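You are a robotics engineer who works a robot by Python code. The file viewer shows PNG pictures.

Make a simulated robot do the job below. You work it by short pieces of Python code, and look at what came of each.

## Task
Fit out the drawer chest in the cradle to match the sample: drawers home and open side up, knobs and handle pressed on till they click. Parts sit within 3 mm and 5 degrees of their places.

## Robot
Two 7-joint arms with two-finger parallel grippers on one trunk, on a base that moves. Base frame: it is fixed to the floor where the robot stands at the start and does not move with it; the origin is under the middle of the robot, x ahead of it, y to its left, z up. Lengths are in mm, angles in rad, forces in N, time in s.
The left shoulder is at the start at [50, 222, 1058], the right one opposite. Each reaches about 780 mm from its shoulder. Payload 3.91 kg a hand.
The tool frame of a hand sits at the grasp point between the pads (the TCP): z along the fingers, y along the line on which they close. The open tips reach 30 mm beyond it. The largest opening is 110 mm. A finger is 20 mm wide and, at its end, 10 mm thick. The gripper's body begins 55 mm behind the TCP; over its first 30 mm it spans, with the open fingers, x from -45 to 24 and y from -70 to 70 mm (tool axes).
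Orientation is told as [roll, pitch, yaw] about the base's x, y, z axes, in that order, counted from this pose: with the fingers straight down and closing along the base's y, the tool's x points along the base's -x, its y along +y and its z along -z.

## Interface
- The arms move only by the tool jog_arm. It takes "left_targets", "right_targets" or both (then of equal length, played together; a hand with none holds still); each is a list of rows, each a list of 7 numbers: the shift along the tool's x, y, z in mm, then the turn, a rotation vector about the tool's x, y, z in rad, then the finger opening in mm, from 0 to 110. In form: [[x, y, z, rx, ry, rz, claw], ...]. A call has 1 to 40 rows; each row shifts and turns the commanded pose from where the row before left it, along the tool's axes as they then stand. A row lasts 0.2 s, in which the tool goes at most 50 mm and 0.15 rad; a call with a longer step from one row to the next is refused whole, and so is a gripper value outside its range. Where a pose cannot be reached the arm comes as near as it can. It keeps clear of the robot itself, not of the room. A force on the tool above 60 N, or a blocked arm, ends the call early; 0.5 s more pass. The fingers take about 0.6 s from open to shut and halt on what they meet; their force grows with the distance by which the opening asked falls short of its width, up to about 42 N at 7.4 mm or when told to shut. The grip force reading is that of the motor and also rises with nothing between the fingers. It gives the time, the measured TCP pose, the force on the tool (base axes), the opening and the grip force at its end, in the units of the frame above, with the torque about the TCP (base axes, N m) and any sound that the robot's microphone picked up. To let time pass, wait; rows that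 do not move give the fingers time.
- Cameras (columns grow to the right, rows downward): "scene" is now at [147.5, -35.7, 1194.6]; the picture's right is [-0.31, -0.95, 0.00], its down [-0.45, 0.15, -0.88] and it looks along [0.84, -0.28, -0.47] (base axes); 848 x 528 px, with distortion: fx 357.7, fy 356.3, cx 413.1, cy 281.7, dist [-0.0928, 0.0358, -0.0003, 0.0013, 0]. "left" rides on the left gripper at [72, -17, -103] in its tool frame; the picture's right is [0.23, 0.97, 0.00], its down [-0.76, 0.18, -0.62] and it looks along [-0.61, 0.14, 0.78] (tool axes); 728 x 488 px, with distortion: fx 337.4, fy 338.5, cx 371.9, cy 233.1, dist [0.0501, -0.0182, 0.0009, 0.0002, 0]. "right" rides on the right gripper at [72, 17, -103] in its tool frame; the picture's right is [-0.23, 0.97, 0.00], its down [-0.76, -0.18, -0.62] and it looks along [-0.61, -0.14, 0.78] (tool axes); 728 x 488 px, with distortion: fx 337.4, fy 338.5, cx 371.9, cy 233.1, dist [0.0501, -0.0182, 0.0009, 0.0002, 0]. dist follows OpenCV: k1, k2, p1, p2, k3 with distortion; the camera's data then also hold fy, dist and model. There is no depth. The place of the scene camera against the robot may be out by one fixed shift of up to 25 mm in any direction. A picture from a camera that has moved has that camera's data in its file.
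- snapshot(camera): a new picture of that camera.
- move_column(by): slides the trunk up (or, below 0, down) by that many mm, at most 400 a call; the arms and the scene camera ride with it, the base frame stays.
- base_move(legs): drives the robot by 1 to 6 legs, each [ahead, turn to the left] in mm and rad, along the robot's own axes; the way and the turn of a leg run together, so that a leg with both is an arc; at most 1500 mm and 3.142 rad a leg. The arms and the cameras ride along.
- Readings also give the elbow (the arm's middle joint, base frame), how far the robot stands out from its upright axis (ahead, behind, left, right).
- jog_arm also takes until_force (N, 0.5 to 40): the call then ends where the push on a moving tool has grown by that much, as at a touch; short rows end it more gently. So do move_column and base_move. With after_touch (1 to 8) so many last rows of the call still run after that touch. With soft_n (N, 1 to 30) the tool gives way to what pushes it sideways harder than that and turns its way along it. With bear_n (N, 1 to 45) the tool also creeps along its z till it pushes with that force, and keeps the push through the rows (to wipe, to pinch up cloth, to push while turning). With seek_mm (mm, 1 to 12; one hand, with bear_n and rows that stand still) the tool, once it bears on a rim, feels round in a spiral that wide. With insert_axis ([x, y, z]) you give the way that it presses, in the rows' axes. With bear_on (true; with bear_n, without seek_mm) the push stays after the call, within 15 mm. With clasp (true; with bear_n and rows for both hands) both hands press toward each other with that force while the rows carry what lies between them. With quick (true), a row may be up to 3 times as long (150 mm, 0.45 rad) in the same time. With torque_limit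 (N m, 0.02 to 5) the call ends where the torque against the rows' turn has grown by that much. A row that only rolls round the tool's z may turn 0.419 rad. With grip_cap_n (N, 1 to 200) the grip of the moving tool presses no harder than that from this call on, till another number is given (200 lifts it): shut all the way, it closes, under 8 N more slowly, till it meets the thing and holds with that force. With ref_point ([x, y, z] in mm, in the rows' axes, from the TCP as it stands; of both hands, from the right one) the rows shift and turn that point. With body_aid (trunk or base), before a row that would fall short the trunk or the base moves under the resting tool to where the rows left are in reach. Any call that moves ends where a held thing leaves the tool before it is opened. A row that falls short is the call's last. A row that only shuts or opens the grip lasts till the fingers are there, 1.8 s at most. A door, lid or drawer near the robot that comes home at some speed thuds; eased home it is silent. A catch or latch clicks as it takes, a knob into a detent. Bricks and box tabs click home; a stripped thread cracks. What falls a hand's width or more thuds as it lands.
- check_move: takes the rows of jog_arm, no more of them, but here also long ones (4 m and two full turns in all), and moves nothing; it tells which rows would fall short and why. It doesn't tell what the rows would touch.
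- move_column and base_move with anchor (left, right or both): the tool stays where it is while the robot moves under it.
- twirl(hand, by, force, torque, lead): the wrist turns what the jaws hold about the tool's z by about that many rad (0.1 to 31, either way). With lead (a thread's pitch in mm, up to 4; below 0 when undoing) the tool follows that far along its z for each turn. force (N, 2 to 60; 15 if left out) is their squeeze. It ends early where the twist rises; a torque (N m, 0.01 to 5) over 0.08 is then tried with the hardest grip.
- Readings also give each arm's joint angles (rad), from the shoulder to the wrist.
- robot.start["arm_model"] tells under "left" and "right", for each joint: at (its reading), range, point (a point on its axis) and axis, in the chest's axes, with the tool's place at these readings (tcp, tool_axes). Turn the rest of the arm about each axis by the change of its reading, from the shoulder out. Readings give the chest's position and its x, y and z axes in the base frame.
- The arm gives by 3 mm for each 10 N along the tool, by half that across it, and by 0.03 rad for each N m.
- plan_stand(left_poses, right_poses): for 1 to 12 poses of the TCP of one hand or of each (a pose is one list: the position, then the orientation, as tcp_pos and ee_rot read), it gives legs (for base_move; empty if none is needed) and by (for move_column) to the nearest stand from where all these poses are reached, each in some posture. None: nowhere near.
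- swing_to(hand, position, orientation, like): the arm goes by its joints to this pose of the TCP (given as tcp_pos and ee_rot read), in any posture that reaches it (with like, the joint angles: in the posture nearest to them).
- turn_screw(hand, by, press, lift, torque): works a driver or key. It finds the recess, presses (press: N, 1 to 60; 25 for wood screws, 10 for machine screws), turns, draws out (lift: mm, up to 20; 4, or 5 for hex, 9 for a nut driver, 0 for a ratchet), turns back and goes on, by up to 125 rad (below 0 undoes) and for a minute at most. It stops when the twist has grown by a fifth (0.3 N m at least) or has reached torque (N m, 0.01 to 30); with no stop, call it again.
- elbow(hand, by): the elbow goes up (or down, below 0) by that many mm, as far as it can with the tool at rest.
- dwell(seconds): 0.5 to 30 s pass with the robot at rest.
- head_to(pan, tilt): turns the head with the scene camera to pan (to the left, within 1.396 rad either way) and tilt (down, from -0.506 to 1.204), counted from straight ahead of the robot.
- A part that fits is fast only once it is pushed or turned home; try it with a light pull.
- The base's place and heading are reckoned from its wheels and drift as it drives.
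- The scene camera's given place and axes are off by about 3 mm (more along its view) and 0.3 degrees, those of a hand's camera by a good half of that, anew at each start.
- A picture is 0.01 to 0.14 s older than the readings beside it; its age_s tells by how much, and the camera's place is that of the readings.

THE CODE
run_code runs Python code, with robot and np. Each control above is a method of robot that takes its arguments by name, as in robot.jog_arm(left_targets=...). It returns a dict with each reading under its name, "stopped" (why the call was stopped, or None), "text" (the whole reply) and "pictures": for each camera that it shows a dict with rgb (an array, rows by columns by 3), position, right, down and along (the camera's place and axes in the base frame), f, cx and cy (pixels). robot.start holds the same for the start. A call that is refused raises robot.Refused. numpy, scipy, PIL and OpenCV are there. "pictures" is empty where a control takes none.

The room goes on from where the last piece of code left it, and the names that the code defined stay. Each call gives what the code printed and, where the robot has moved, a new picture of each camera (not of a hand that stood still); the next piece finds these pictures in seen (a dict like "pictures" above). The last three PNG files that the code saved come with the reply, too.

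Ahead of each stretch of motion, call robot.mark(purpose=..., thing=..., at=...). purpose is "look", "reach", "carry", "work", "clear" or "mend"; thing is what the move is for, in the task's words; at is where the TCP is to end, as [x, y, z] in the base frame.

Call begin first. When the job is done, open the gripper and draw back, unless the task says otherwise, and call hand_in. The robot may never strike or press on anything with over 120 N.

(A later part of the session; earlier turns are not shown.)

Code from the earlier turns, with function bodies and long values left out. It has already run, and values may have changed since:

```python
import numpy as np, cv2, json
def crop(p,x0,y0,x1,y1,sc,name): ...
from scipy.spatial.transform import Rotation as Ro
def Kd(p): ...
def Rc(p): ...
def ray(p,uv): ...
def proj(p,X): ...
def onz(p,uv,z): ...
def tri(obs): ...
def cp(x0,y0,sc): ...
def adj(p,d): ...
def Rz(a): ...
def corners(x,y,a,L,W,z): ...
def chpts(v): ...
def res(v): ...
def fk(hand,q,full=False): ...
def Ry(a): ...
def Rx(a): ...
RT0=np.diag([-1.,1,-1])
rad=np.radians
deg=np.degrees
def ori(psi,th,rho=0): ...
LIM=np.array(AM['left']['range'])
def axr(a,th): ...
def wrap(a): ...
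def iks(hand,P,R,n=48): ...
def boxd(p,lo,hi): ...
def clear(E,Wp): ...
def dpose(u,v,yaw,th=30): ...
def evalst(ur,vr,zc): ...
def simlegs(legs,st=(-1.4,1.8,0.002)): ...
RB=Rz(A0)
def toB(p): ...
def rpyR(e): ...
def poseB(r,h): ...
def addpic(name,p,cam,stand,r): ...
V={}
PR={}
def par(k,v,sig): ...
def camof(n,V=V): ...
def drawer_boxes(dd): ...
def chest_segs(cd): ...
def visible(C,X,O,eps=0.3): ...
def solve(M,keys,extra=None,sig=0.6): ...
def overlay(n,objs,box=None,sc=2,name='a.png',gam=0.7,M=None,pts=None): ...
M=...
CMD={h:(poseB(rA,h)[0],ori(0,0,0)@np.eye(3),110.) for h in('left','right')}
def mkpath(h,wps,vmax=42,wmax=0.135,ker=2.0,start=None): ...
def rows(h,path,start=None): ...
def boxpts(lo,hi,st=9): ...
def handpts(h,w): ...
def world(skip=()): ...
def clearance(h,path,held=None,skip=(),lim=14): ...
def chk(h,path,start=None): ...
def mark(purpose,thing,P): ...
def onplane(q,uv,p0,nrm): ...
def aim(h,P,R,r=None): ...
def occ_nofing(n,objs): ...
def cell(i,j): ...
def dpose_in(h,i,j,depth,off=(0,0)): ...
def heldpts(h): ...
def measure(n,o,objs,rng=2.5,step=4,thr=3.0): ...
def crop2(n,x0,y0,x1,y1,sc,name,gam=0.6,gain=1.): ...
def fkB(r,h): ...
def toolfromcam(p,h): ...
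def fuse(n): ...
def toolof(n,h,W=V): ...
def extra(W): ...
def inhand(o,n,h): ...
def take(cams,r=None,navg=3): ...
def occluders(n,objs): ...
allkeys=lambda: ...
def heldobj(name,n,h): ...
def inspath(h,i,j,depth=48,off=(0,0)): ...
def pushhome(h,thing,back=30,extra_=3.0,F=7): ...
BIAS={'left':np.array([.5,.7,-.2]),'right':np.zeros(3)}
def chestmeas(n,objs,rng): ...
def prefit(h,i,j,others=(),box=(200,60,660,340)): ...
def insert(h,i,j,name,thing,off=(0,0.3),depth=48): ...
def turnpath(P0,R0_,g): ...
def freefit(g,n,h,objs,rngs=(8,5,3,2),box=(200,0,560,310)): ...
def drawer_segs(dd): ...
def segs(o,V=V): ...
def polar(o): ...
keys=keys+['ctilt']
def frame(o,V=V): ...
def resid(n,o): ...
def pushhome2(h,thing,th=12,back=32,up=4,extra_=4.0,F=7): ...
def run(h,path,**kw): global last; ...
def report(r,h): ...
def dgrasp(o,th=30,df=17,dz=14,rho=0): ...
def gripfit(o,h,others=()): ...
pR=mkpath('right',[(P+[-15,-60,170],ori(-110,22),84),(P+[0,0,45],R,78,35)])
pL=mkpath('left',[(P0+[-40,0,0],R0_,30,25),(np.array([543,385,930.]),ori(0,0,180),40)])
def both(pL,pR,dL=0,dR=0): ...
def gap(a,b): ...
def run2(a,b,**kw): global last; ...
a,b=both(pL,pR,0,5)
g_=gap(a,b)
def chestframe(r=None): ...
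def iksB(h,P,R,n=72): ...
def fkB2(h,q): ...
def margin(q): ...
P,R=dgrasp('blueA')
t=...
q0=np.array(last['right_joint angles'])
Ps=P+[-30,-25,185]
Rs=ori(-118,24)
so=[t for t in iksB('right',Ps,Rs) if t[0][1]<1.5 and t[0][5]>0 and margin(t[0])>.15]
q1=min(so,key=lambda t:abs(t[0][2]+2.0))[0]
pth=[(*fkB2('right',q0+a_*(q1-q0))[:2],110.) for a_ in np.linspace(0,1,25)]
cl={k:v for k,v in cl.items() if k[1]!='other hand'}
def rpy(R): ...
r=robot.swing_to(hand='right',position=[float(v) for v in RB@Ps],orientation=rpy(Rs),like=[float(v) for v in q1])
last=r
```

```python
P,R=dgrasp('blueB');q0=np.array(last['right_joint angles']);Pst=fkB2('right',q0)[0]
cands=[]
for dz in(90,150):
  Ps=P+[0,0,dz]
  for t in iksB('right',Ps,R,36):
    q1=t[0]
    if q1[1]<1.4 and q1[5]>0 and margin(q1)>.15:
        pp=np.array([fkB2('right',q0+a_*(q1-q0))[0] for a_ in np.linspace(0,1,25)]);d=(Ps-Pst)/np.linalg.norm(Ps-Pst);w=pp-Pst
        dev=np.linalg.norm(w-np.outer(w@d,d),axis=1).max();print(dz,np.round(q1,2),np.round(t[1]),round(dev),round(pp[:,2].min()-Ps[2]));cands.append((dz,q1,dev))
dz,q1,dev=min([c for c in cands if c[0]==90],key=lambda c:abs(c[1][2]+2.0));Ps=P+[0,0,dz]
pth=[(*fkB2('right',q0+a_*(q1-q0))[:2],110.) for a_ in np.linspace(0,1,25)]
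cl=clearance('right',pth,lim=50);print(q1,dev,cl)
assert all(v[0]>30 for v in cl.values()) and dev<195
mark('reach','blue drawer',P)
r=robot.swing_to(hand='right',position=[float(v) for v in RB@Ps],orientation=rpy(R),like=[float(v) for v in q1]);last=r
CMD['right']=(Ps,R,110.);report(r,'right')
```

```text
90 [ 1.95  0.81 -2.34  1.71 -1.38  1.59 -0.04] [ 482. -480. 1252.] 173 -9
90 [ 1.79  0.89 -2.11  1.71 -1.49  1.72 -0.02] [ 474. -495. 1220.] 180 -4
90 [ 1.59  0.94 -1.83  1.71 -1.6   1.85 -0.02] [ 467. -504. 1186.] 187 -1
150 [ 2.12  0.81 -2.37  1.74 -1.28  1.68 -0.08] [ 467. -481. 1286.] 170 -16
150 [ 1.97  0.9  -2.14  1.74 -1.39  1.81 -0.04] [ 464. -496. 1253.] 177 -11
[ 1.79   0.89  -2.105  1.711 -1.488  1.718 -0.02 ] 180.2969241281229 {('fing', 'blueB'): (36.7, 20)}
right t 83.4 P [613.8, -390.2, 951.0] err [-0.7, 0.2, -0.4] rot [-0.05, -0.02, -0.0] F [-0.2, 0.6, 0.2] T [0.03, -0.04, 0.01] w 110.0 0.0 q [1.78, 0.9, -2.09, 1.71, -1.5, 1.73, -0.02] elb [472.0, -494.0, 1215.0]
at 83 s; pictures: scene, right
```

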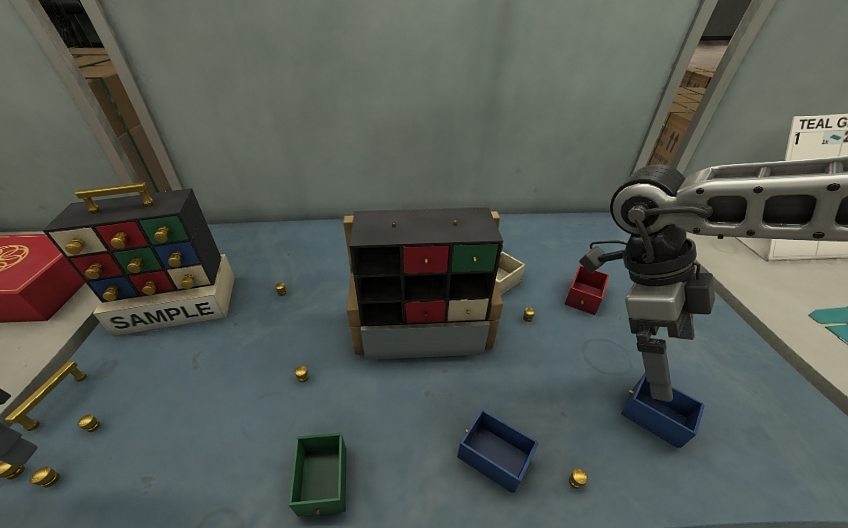

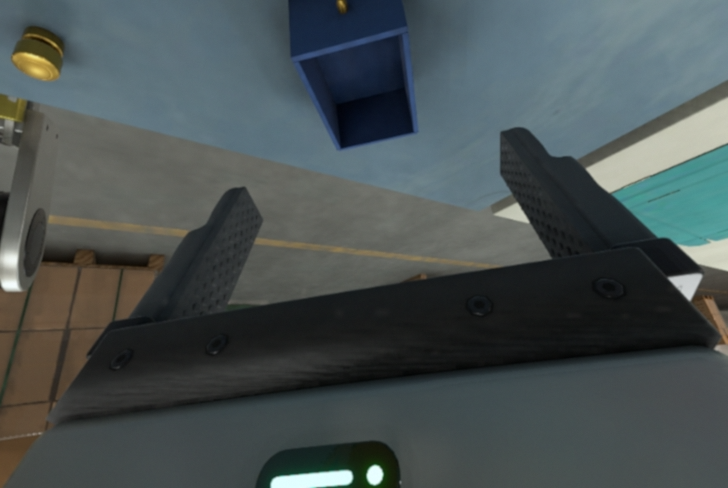

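```python
n,=take(['right'],navg=3);nR=n
for rng in(6,3,2):
    M[(n,'blueB')]=measure(n,'blueB',['blueB'],rng);sd,rms=solve(M,['right','blueB','n_'+n,'n_R0','n_R2'],extra)
print(V['right'],V['blueB'],V['n_'+n]);overlay(n,['blueB'],(240,0,480,170),5,name='b.png')
BIAS['right']=np.array([-.4,0,-.3])
P,R=dgrasp('blueB');Pc=P-BIAS['right']
path=mkpath('right',[(Pc+[0,0,40],R,74,35),(Pc,R,72,22)]);cl=clearance('right',path);print(cl)
assert all(v[0]>5 for v in cl.values())
r=run('right',path+[(Pc,R,47.)]);nR2=gripfit('blueB','right')
```

```text
[ 1.257  0.528 -0.909  0.001  0.002 -0.   ] [ 588.496 -416.657   -2.356] [-0.056 -0.029  0.113 -0.     0.     0.   ]
{('fing', 'blueB'): (7.7, 5), ('fing', 'table'): (9.3, 5)}
right t 85.3 P [615.6, -391.8, 862.2] err [0.6, -1.3, 0.5] rot [-0.24, 0.03, 0.15] F [0.4, 0.3, -1.0] T [0.02, -0.02, 0.0] w 55.6 36.4 q [1.58, 0.82, -2.12, 1.59, -1.59, 1.55, -0.02] elb [490.0, -478.0, 1178.0]
[ 589.803 -418.166  822.073   -0.       0.002   -2.361] in hand [-11.315   0.05   53.14 ] yaw -0.4437017165831185 roll 0.14085155571381994 pitch 30.334743652766463
at 85 s; pictures: scene, right, b.png, a.png
```

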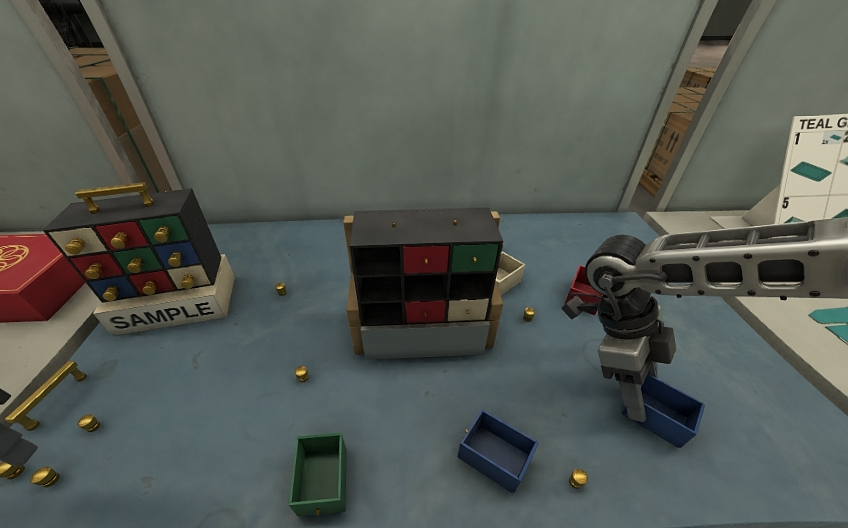

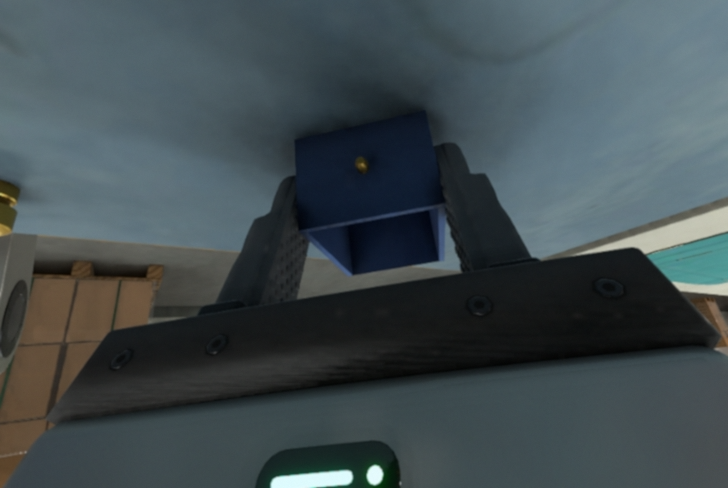

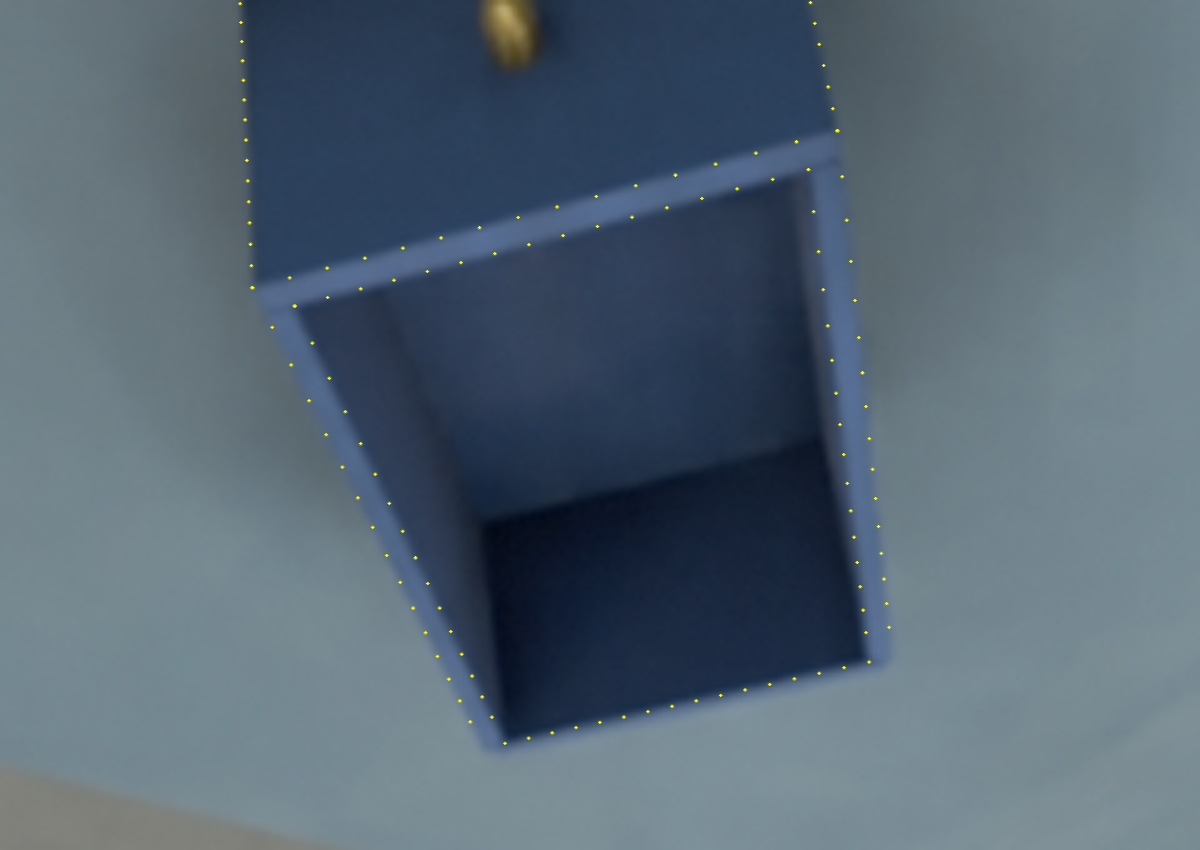

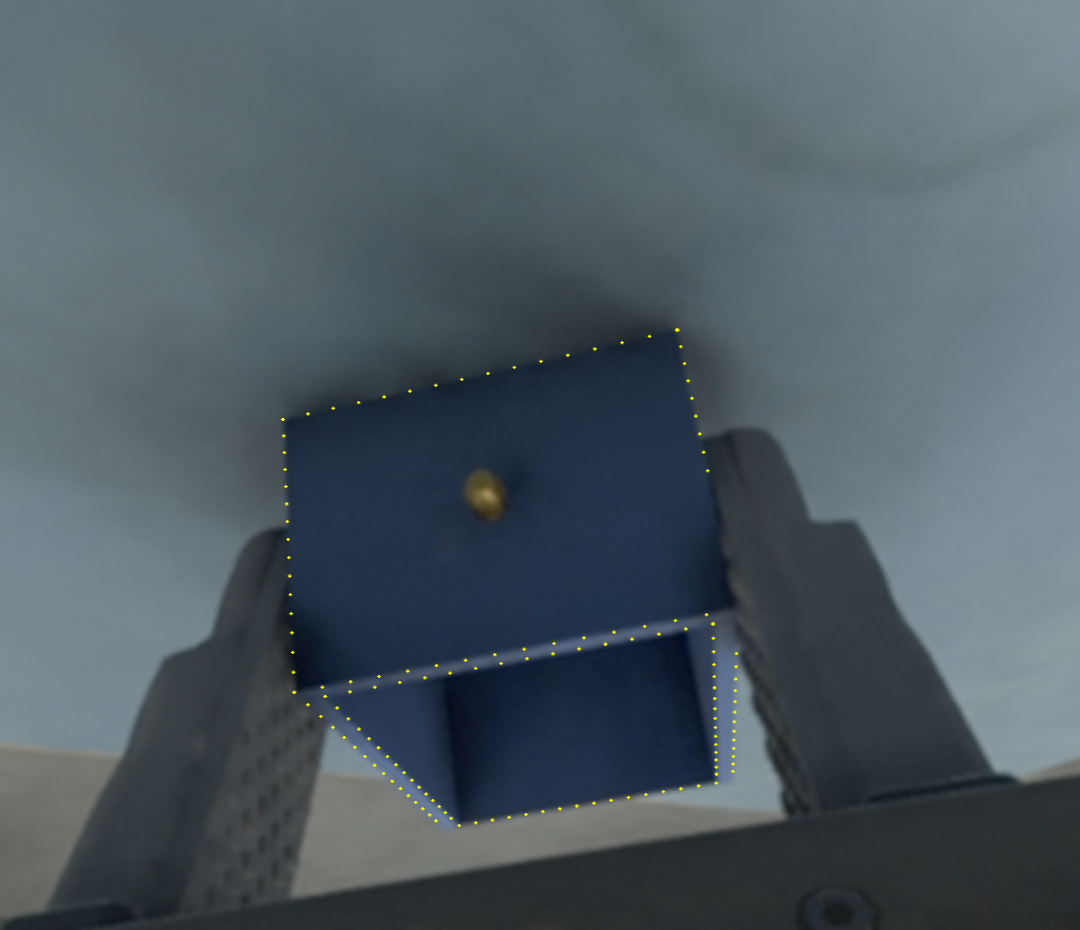

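```python
def yawof(R): return deg(np.arctan2(-R[0,1],R[1,1]))
def carry(h,i,j,thing,vias,others=(),box=(160,60,620,340),minc=6):
    P0,R0_,g=CMD[h];P,R=dpose_in(h,i,j,-14);P=P-BIAS[h]
    path=mkpath(h,vias(P0,R0_,g,P,R)+[(P,R,g,25)])
    cl=clearance(h,path,heldpts(h));print(len(path),cl);t=chk(h,path)['text'];print(t)
    assert 'every row' in t and all(v[0]>minc or v[1]==0 for v in cl.values())
    mark('carry',thing,dpose_in(h,i,j,48)[0]);r=run(h,path);return prefit(h,i,j,others,box)
BIAS['right']=np.zeros(3)
carry('right',2,1,'blue drawer',lambda P0,R0_,g,P,R:[(P0+[0,0,55],R0_,g,28),(P+[-28,-40,0],Rz(rad(-12))@R,g),(P+[-18,0,0],R,g)])
```

```text
23 {('held', 'table'): (6.7, 0), ('held', 'chest'): (13.0, 22)}
every row is in reach
right t 90.3 P [634.5, -156.6, 984.8] err [-0.9, 2.1, 0.3] rot [0.07, 0.19, 0.14] F [0.5, 0.1, -0.4] T [-0.01, -0.02, 0.02] w 55.6 37.2 q [1.9, 0.59, -2.07, 2.24, -2.1, 1.22, -1.36] elb [523.0, -424.0, 1263.0]
R21 npts 134 n [ 0.052 -1.275 -0.108 -0.001  0.    -0.001] held shift [ 0.059 -0.078 -0.065  0.001 -0.003  0.002] chest [724.719 -96.627  -0.003 890.571] [189.15  148.77   83.28    3.853]
back centre rel. cell [-14.068   0.137  -0.152] front [-92.067  -0.175  -0.088]
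at 90 s; pictures: scene, right, b.png
```

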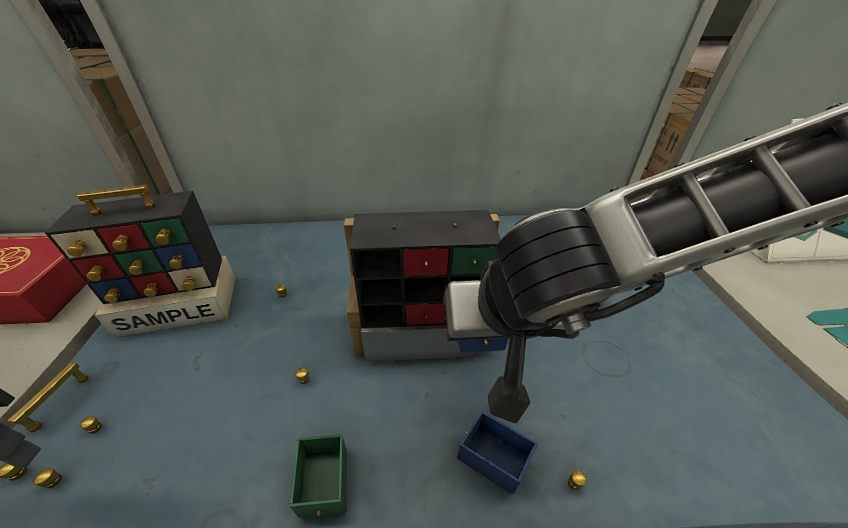

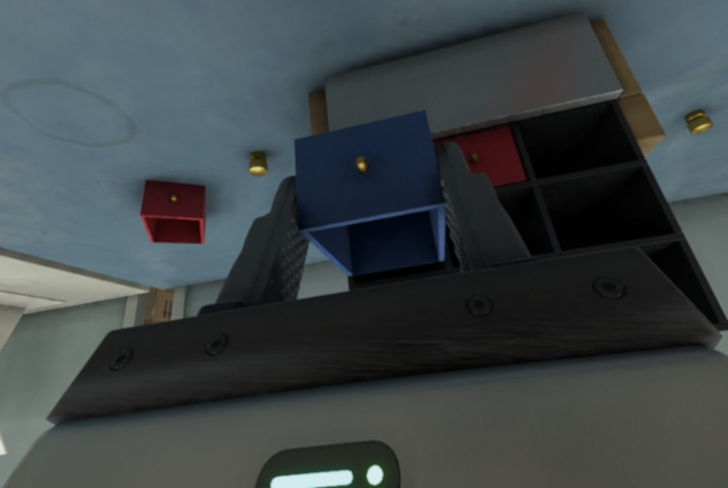

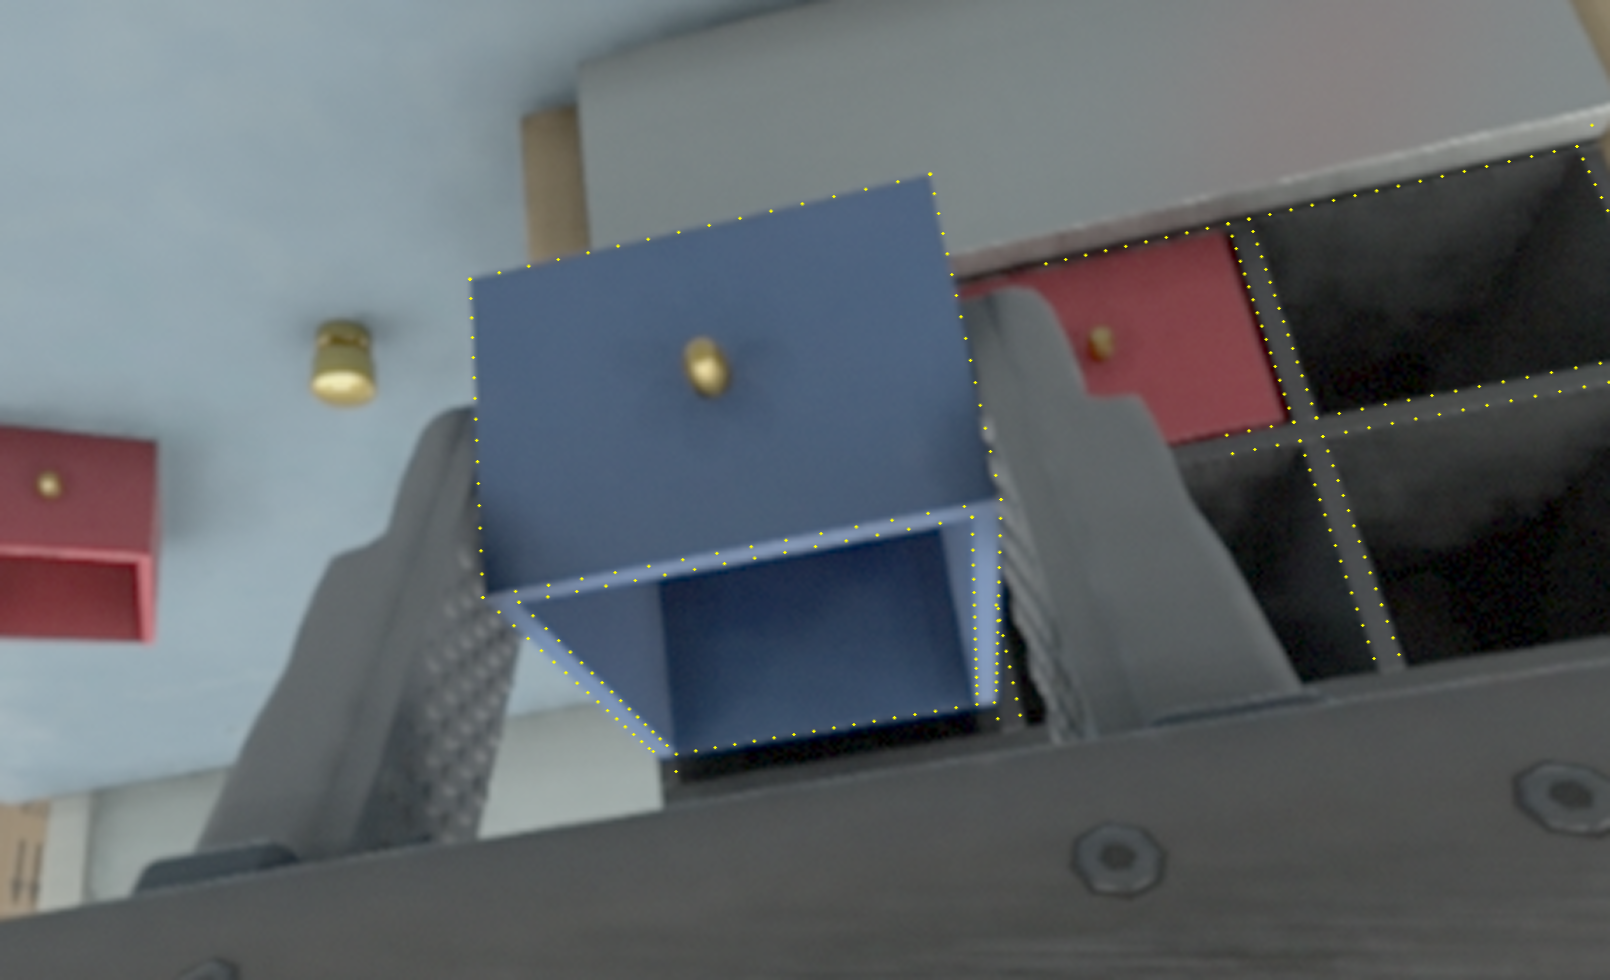

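```python
r=insert('right',2,1,'blueB','blue drawer',off=(0.1,.2))
```

```text
right t 93.3 P [696.5, -157.4, 984.3] err [-0.9, 1.2, -0.2] rot [0.09, 0.06, 0.11] F [-0.4, 0.3, -1.1] T [-0.01, -0.0, -0.01] w 55.6 37.2 q [1.89, 0.55, -2.08, 2.01, -2.03, 1.12, -1.53] elb [531.0, -413.0, 1260.0]
right t 95.2 P [668.3, -157.5, 984.4] err [0.9, 1.0, -0.3] rot [0.09, -0.05, 0.11] F [-0.2, 0.2, 0.3] T [-0.03, 0.0, 0.0] w 25.7 0.0 q [1.9, 0.57, -2.07, 2.12, -2.07, 1.16, -1.44] elb [524.0, -422.0, 1264.0]
right t 97.3 P [702.3, -158.0, 985.1] err [-2.8, 0.6, 0.6] rot [0.09, 0.23, -0.01] F [-4.3, -0.2, -0.1] T [0.04, 0.07, -0.01] w 25.7 0.1 q [1.88, 0.55, -2.06, 1.99, -2.02, 1.11, -1.55] elb [530.0, -411.0, 1258.0]
tip rel. face 1.1796197290062622
at 97 s; pictures: scene, right
```

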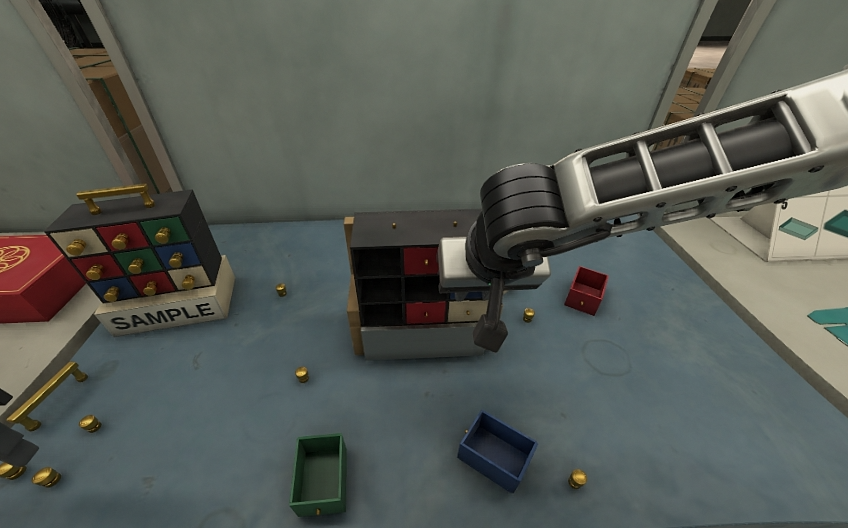

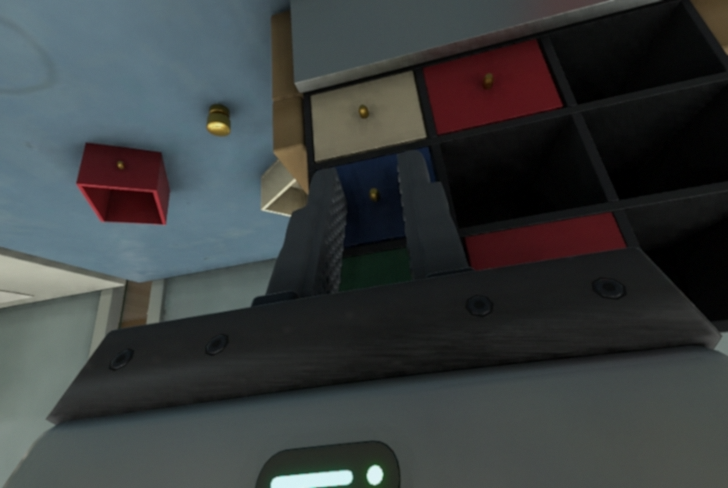

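```python
def addchest(h,others=()):
    n,=take([h],navg=2);ob=['chest']+list(others)
    for rng in(3,2):
        M[(n,'chest')]=chestmeas(n,ob,rng)
        for o in others:M[(n,o)]=measure(n,o,ob,rng)
        sd,rms=solve(M,[h,'chest','cdim','zt','n_'+n]+list(others),extra)
    print(n,V[h],V['chest'],V['n_'+n]);return n
nRb=addchest('right',['redC'])
def fetch(h,o,thing,vias,rho=0,minc=5,**kw):
    P0,R0_,g=CMD[h];P,R=dgrasp(o,rho=rho,**kw);P=P-BIAS[h]
    path=mkpath(h,vias(P0,R0_,g,P,R)+[(P+[0,0,42],R,74,30),(P,R,72,22)])
    cl=clearance(h,path);print(len(path),cl);t=chk(h,path)['text'];print(t)
    assert 'every row' in t and all(v[0]>minc or v[1]==0 for v in cl.values())
    mark('reach',thing,P);r=run(h,path+[(P,R,47.)]);return gripfit(o,h)
BIAS['right']=np.array([0,.3,0])
nBA=fetch('right','blueA','blue drawer',lambda P0,R0_,g,P,R:[(P0+[-45,0,0],R0_,34,28),(P+[0,0,62],R,74)])
```

```text
R22 [ 0.923  0.361 -0.606  0.001  0.003 -0.   ] [724.727 -96.579  -0.003 890.585] [-0.368 -1.099 -0.439 -0.001  0.001 -0.   ]
23 {('fing', 'chest'): (3.1, 0), ('fing', 'blueA'): (7.8, 22), ('fing', 'table'): (9.0, 22)}
every row is in reach
right t 102.8 P [575.2, -142.8, 862.3] err [0.6, 2.2, 0.9] rot [-0.11, 0.09, 0.28] F [-0.9, -0.6, -0.4] T [0.02, -0.02, 0.0] w 55.7 38.0 q [1.44, 0.23, -1.96, 1.56, -1.47, 1.63, 0.44] elb [568.0, -324.0, 1146.0]
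[ 552.099 -173.274  821.838   -0.001    0.001   -2.244] in hand [-12.351  -0.135  53.935] yaw -0.30362935126508656 roll 0.07572435830132512 pitch 30.196954972492172
at 103 s; pictures: scene, right, a.png
```

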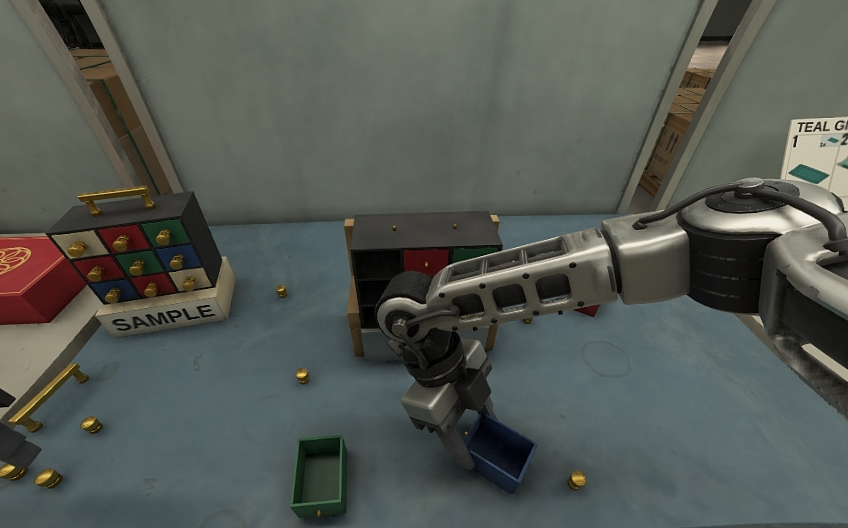

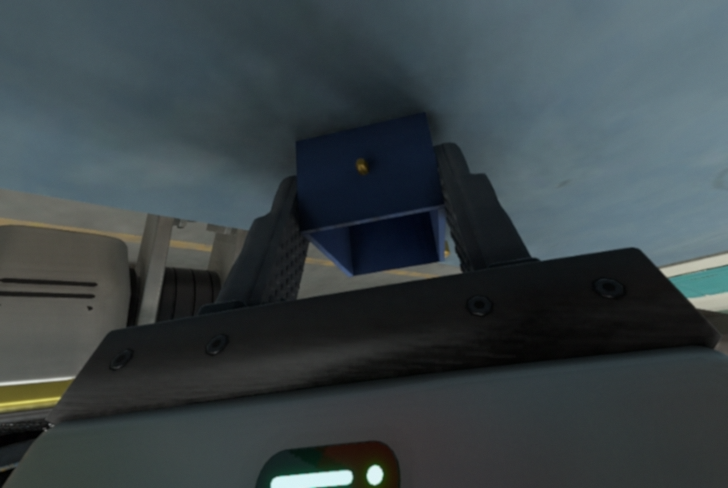

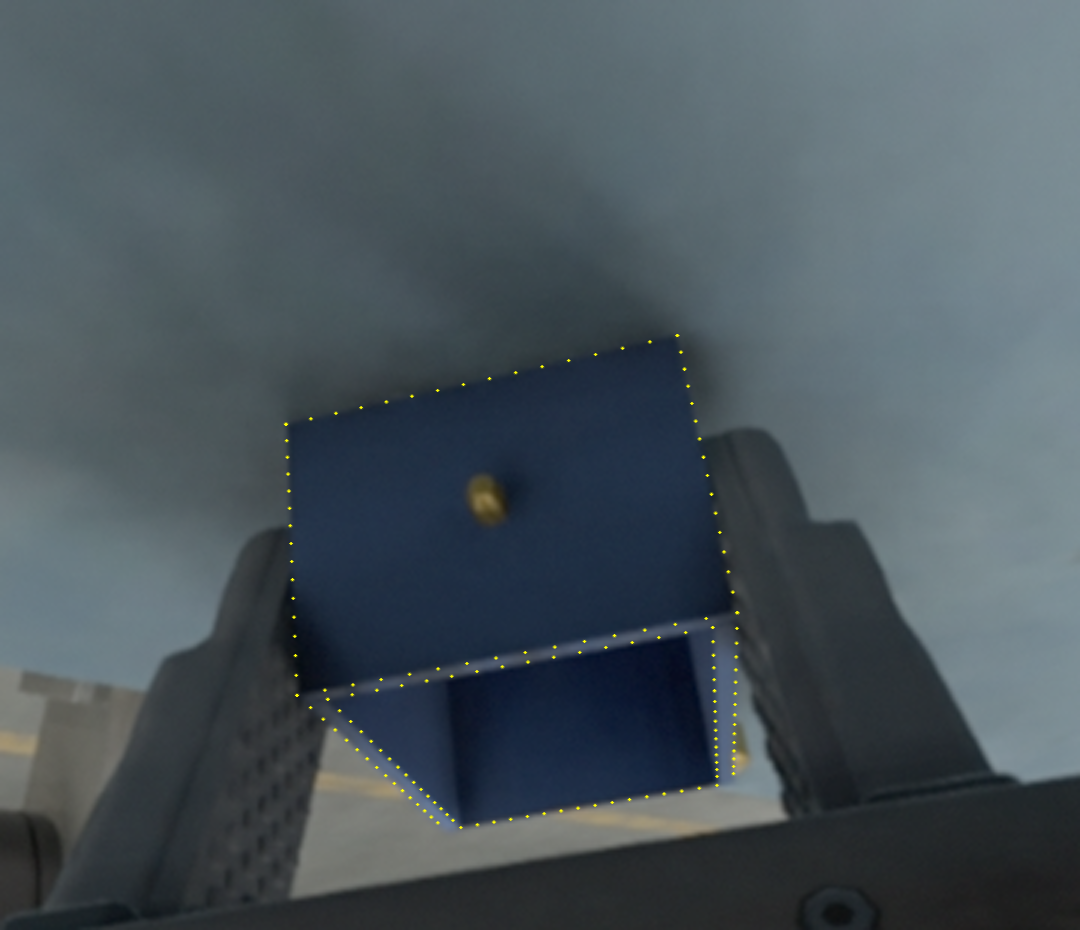

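```python
BIAS['right']=np.array([0,.6,0.2])
carry('right',0,0,'blue drawer',lambda P0,R0_,g,P,R:[(P0+[0,0,52],R0_,g,28),(P+[-32,-12,0],Rz(rad(-10))@R,g),(P+[-18,0,0],R,g)],box=(100,60,560,340))
```

```text
22 {('held', 'table'): (6.3, 0), ('held', 'chest'): (8.5, 21)}
every row is in reach
right t 107.6 P [633.4, -35.8, 936.4] err [-0.9, -0.6, 0.2] rot [0.38, -0.01, -0.09] F [-0.5, -0.5, -0.3] T [-0.01, -0.0, 0.03] w 55.8 37.9 q [1.78, 0.1, -2.06, 1.94, -2.09, 1.23, -1.13] elb [571.0, -289.0, 1237.0]
R24 npts 6 n [-0.046 -0.122  0.    -0.     0.    -0.   ] held shift [-0.253  0.105  0.336 -0.    -0.005  0.001] chest [724.729 -96.576  -0.003 890.584] [189.214 148.719  83.312   3.902]
back centre rel. cell [-14.937  -0.786   0.528] front [-92.936  -0.734   0.126]
at 108 s; pictures: scene, right, b.png
```

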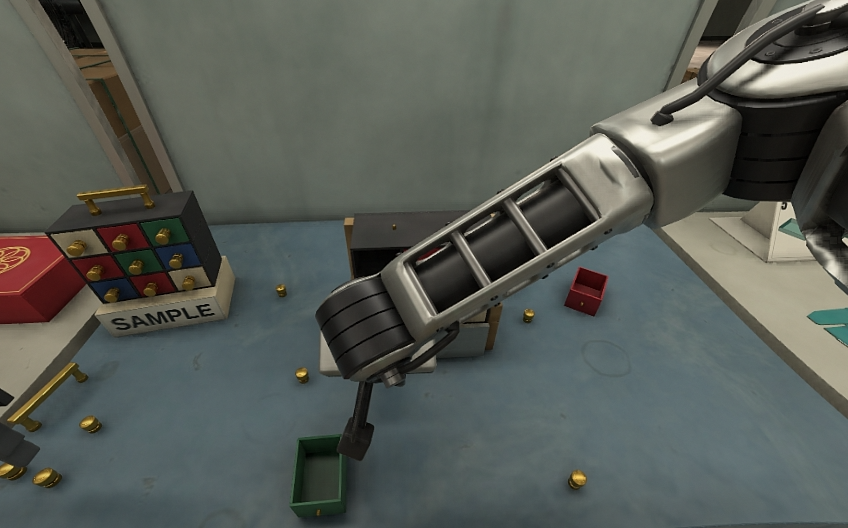

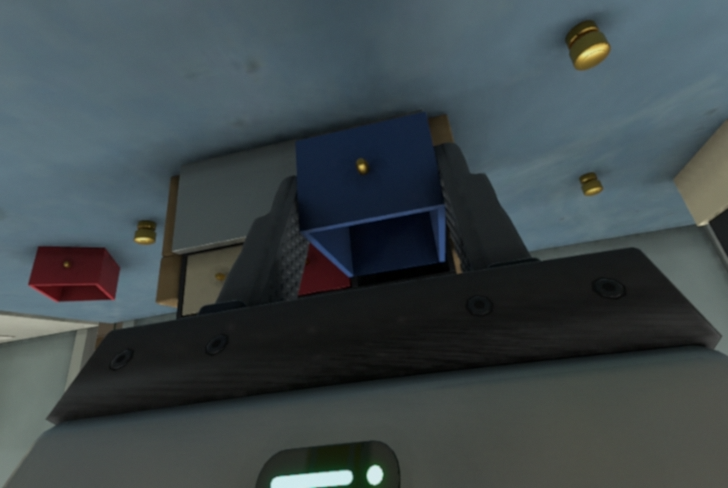

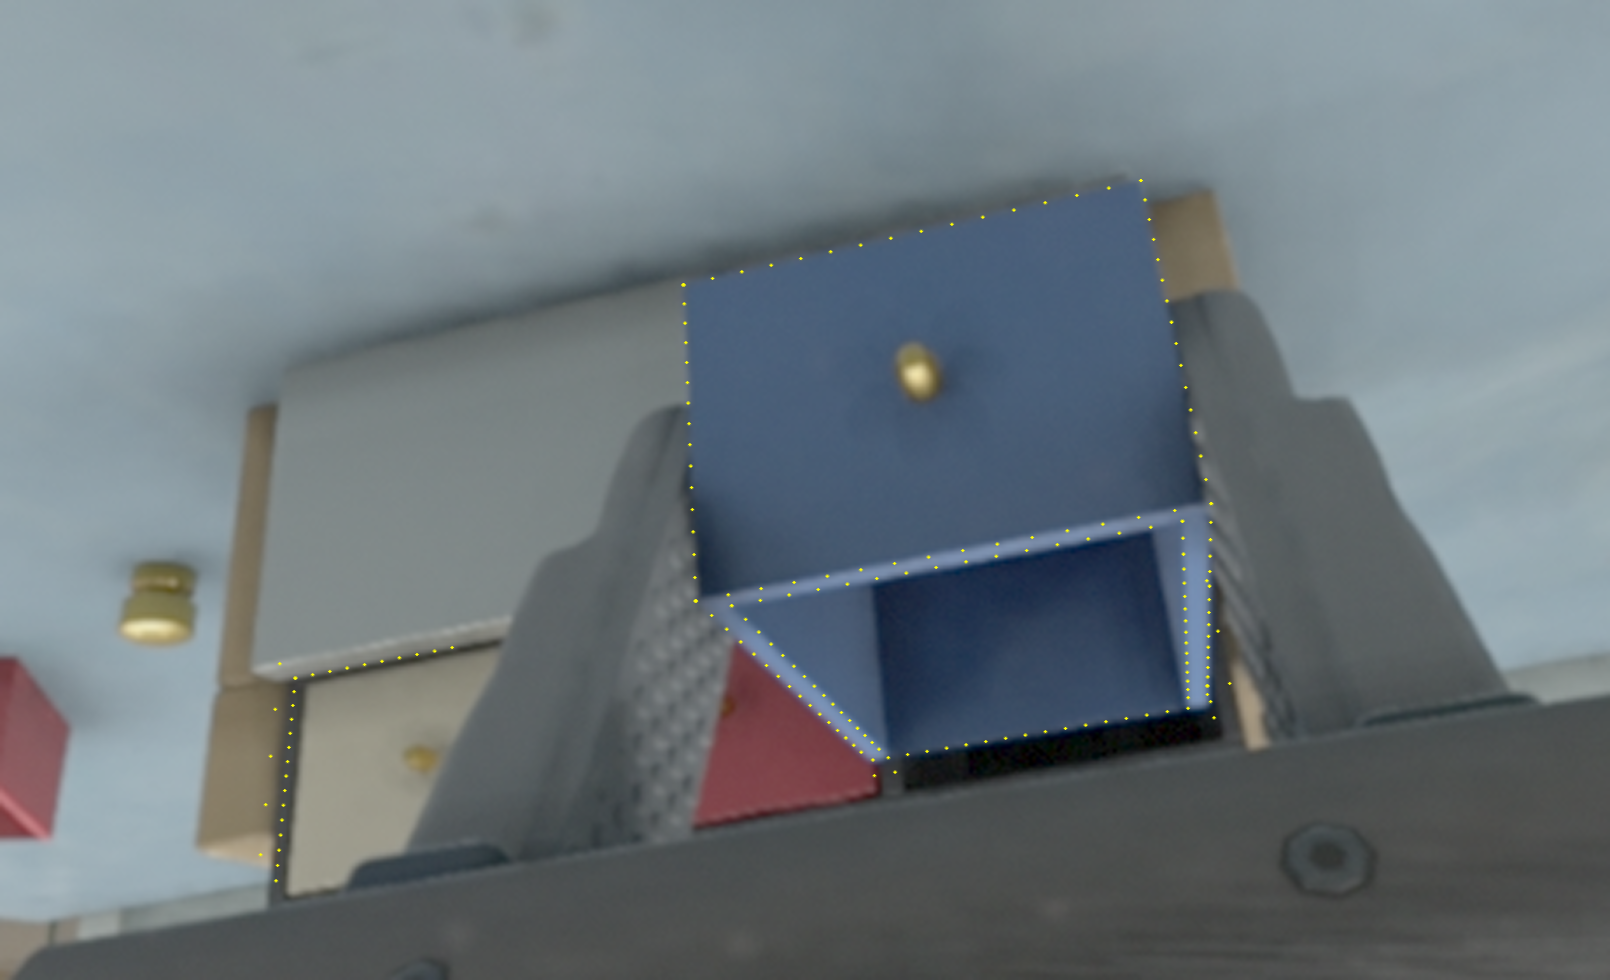

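```python
par('chest1',V['chest'][:3],[10,10,.05]);keys=keys+['chest1']
for k in list(M):
    if k[1]=='chest' and int(k[0][1:])<=18: M[(k[0],'chest1')]=M.pop(k)
n='R24';del M[(n,'chest')];V['n_'+n][:]=0
sd,rms=solve(M,[k for k in allkeys() if k!='n_R24'],extra)
for k in['right','chest0','chest1','chest','n_R21','n_R22']:print(k,V[k],sd[k])
def refit(n,h,i,j,others=(),box=(100,60,560,340)):
    heldobj('held',n,h);objs=['held','chest']+list(others)
    for rng in(3,2.5,2):
        M[(n,'chest')]=chestmeas(n,objs,rng)
        for o in others:M[(n,o)]=measure(n,o,objs,rng)
        solve({k:m for k,m in M.items() if k[0]==n},['n_'+n]);heldobj('held',n,h)
    v0=V['held'].copy();PR['held']=(v0,np.array([.6,.4,.6,.004,.01,.004]))
    for rng in(3,2): solve({(n,'held'):measure(n,'held',objs,rng)},['held'])
    c,Rch=cell(i,j);t,Rd=frame('held');print(len(M[(n,'chest')]),V['n_'+n],'back',Rch.T@(t+Rd@[39,0,21]-c),'front',Rch.T@(t+Rd@[-39,0,21]-c))
    overlay(n,objs,box,3.5,name='b.png',gam=.5)
refit(n,'right',0,0,['redC'],(20,60,480,340))
```

```text
right [ 1.406 -0.041 -1.132 -0.     0.002 -0.001] [0.468 0.54  0.378 0.001 0.001 0.001]
chest0 [723.897 -96.694  -0.005] [0.242 0.166 0.002]
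chest1 [724.615 -96.651  -0.001] [0.244 0.157 0.001]
chest [725.171 -94.558  -0.003 890.417] [0.522 0.449 0.003 0.459]
n_R21 [ 0.168 -0.23   0.102  0.    -0.    -0.   ] [0.298 0.27  0.263 0.001 0.001 0.001]
n_R22 [-0.316 -0.008 -0.172 -0.001  0.    -0.   ] [0.276 0.262 0.249 0.001 0.001 0.001]
10 [-0.349  0.022 -0.245  0.     0.001 -0.001] back [-16.155  -2.466   0.393] front [-94.153  -2.271  -0.17 ]
at 108 s; pictures: b.png
```

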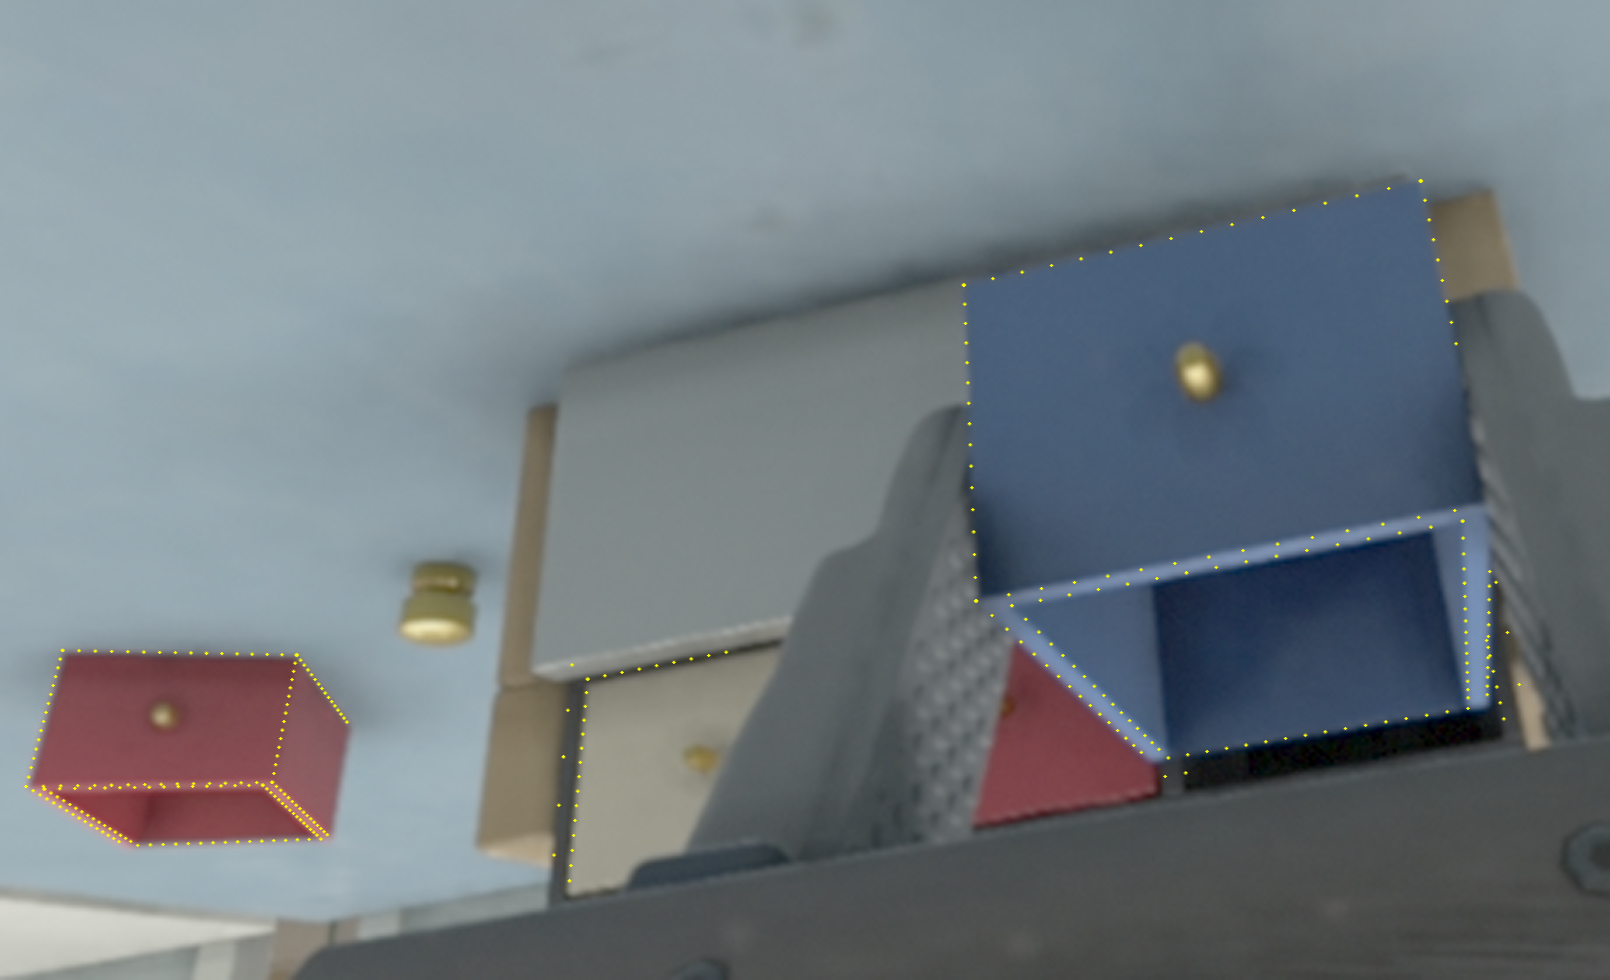

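```python
r=insert('right',0,0,'blueA','blue drawer',off=(-.7,.2))
```

```text
right t 110.6 P [699.1, -33.3, 935.6] err [0.5, 0.4, -0.6] rot [0.34, -0.31, 0.17] F [-1.9, 1.0, 2.5] T [0.02, -0.16, -0.01] w 55.8 37.3 q [1.75, 0.11, -2.06, 1.7, -2.02, 1.12, -1.36] elb [571.0, -285.0, 1233.0]
right t 112.6 P [668.6, -33.2, 935.8] err [-0.1, 0.4, -0.6] rot [0.34, -0.42, 0.17] F [0.2, 1.0, -0.6] T [-0.0, 0.01, -0.02] w 25.9 0.0 q [1.76, 0.11, -2.06, 1.82, -2.05, 1.17, -1.26] elb [570.0, -289.0, 1234.0]
right t 114.8 P [702.5, -32.9, 935.2] err [-3.5, 0.9, -1.0] rot [0.34, -0.02, 0.11] F [-5.0, 0.2, -0.4] T [0.01, 0.09, -0.05] w 25.9 0.0 q [1.74, 0.1, -2.06, 1.68, -2.01, 1.12, -1.39] elb [573.0, -287.0, 1233.0]
tip rel. face 0.5267195064811894
at 115 s; pictures: scene, right
```

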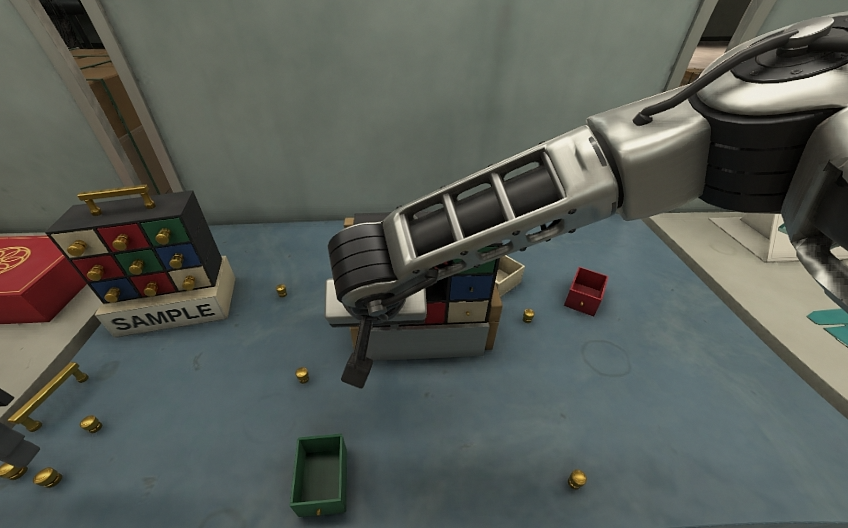

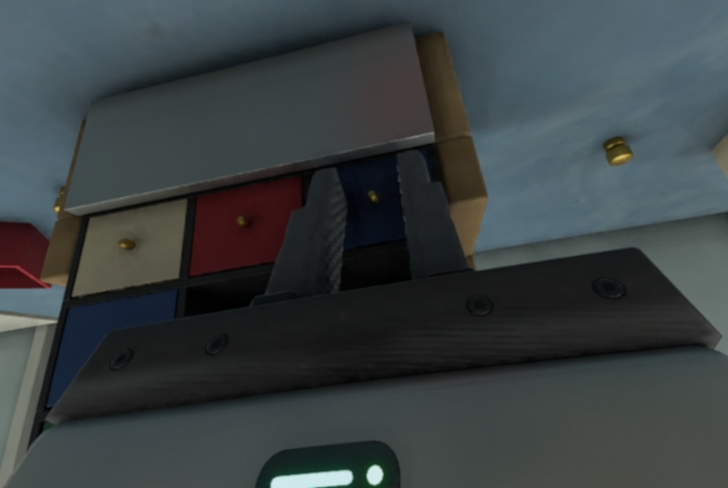

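```python
nRc=addchest('right')
BIAS['right']=np.array([0,.6,0])
nGA=fetch('right','greenA','green drawer',lambda P0,R0_,g,P,R:[(P0+[-45,0,3],R0_,34,28),(P+[15,-5,68],R,74)],th=25)
```

```text
R25 [ 1.403 -0.088 -1.099 -0.     0.001 -0.001] [725.028 -94.645  -0.005 890.43 ] [-0.028  0.165 -0.294  0.     0.     0.   ]
11 {('fing', 'chest'): (2.5, 0), ('fing', 'greenA'): (7.4, 10), ('fing', 'table'): (9.8, 10)}
every row is in reach
right t 117.9 P [499.5, 42.8, 863.1] err [-0.0, 1.3, 0.7] rot [0.16, -0.09, 0.09] F [0.4, -0.4, 0.4] T [0.02, -0.0, 0.01] w 55.7 37.4 q [1.47, -0.24, -2.06, 1.89, -2.2, 1.43, -0.9] elb [558.0, -189.0, 1150.0]
[534.888  44.959 822.16   -0.001   0.001   0.058] in hand [-14.721   0.284  51.546] yaw -0.04788315649199429 roll 0.26732280393406677 pitch 25.199492831518647
at 118 s; pictures: scene, right, a.png
```

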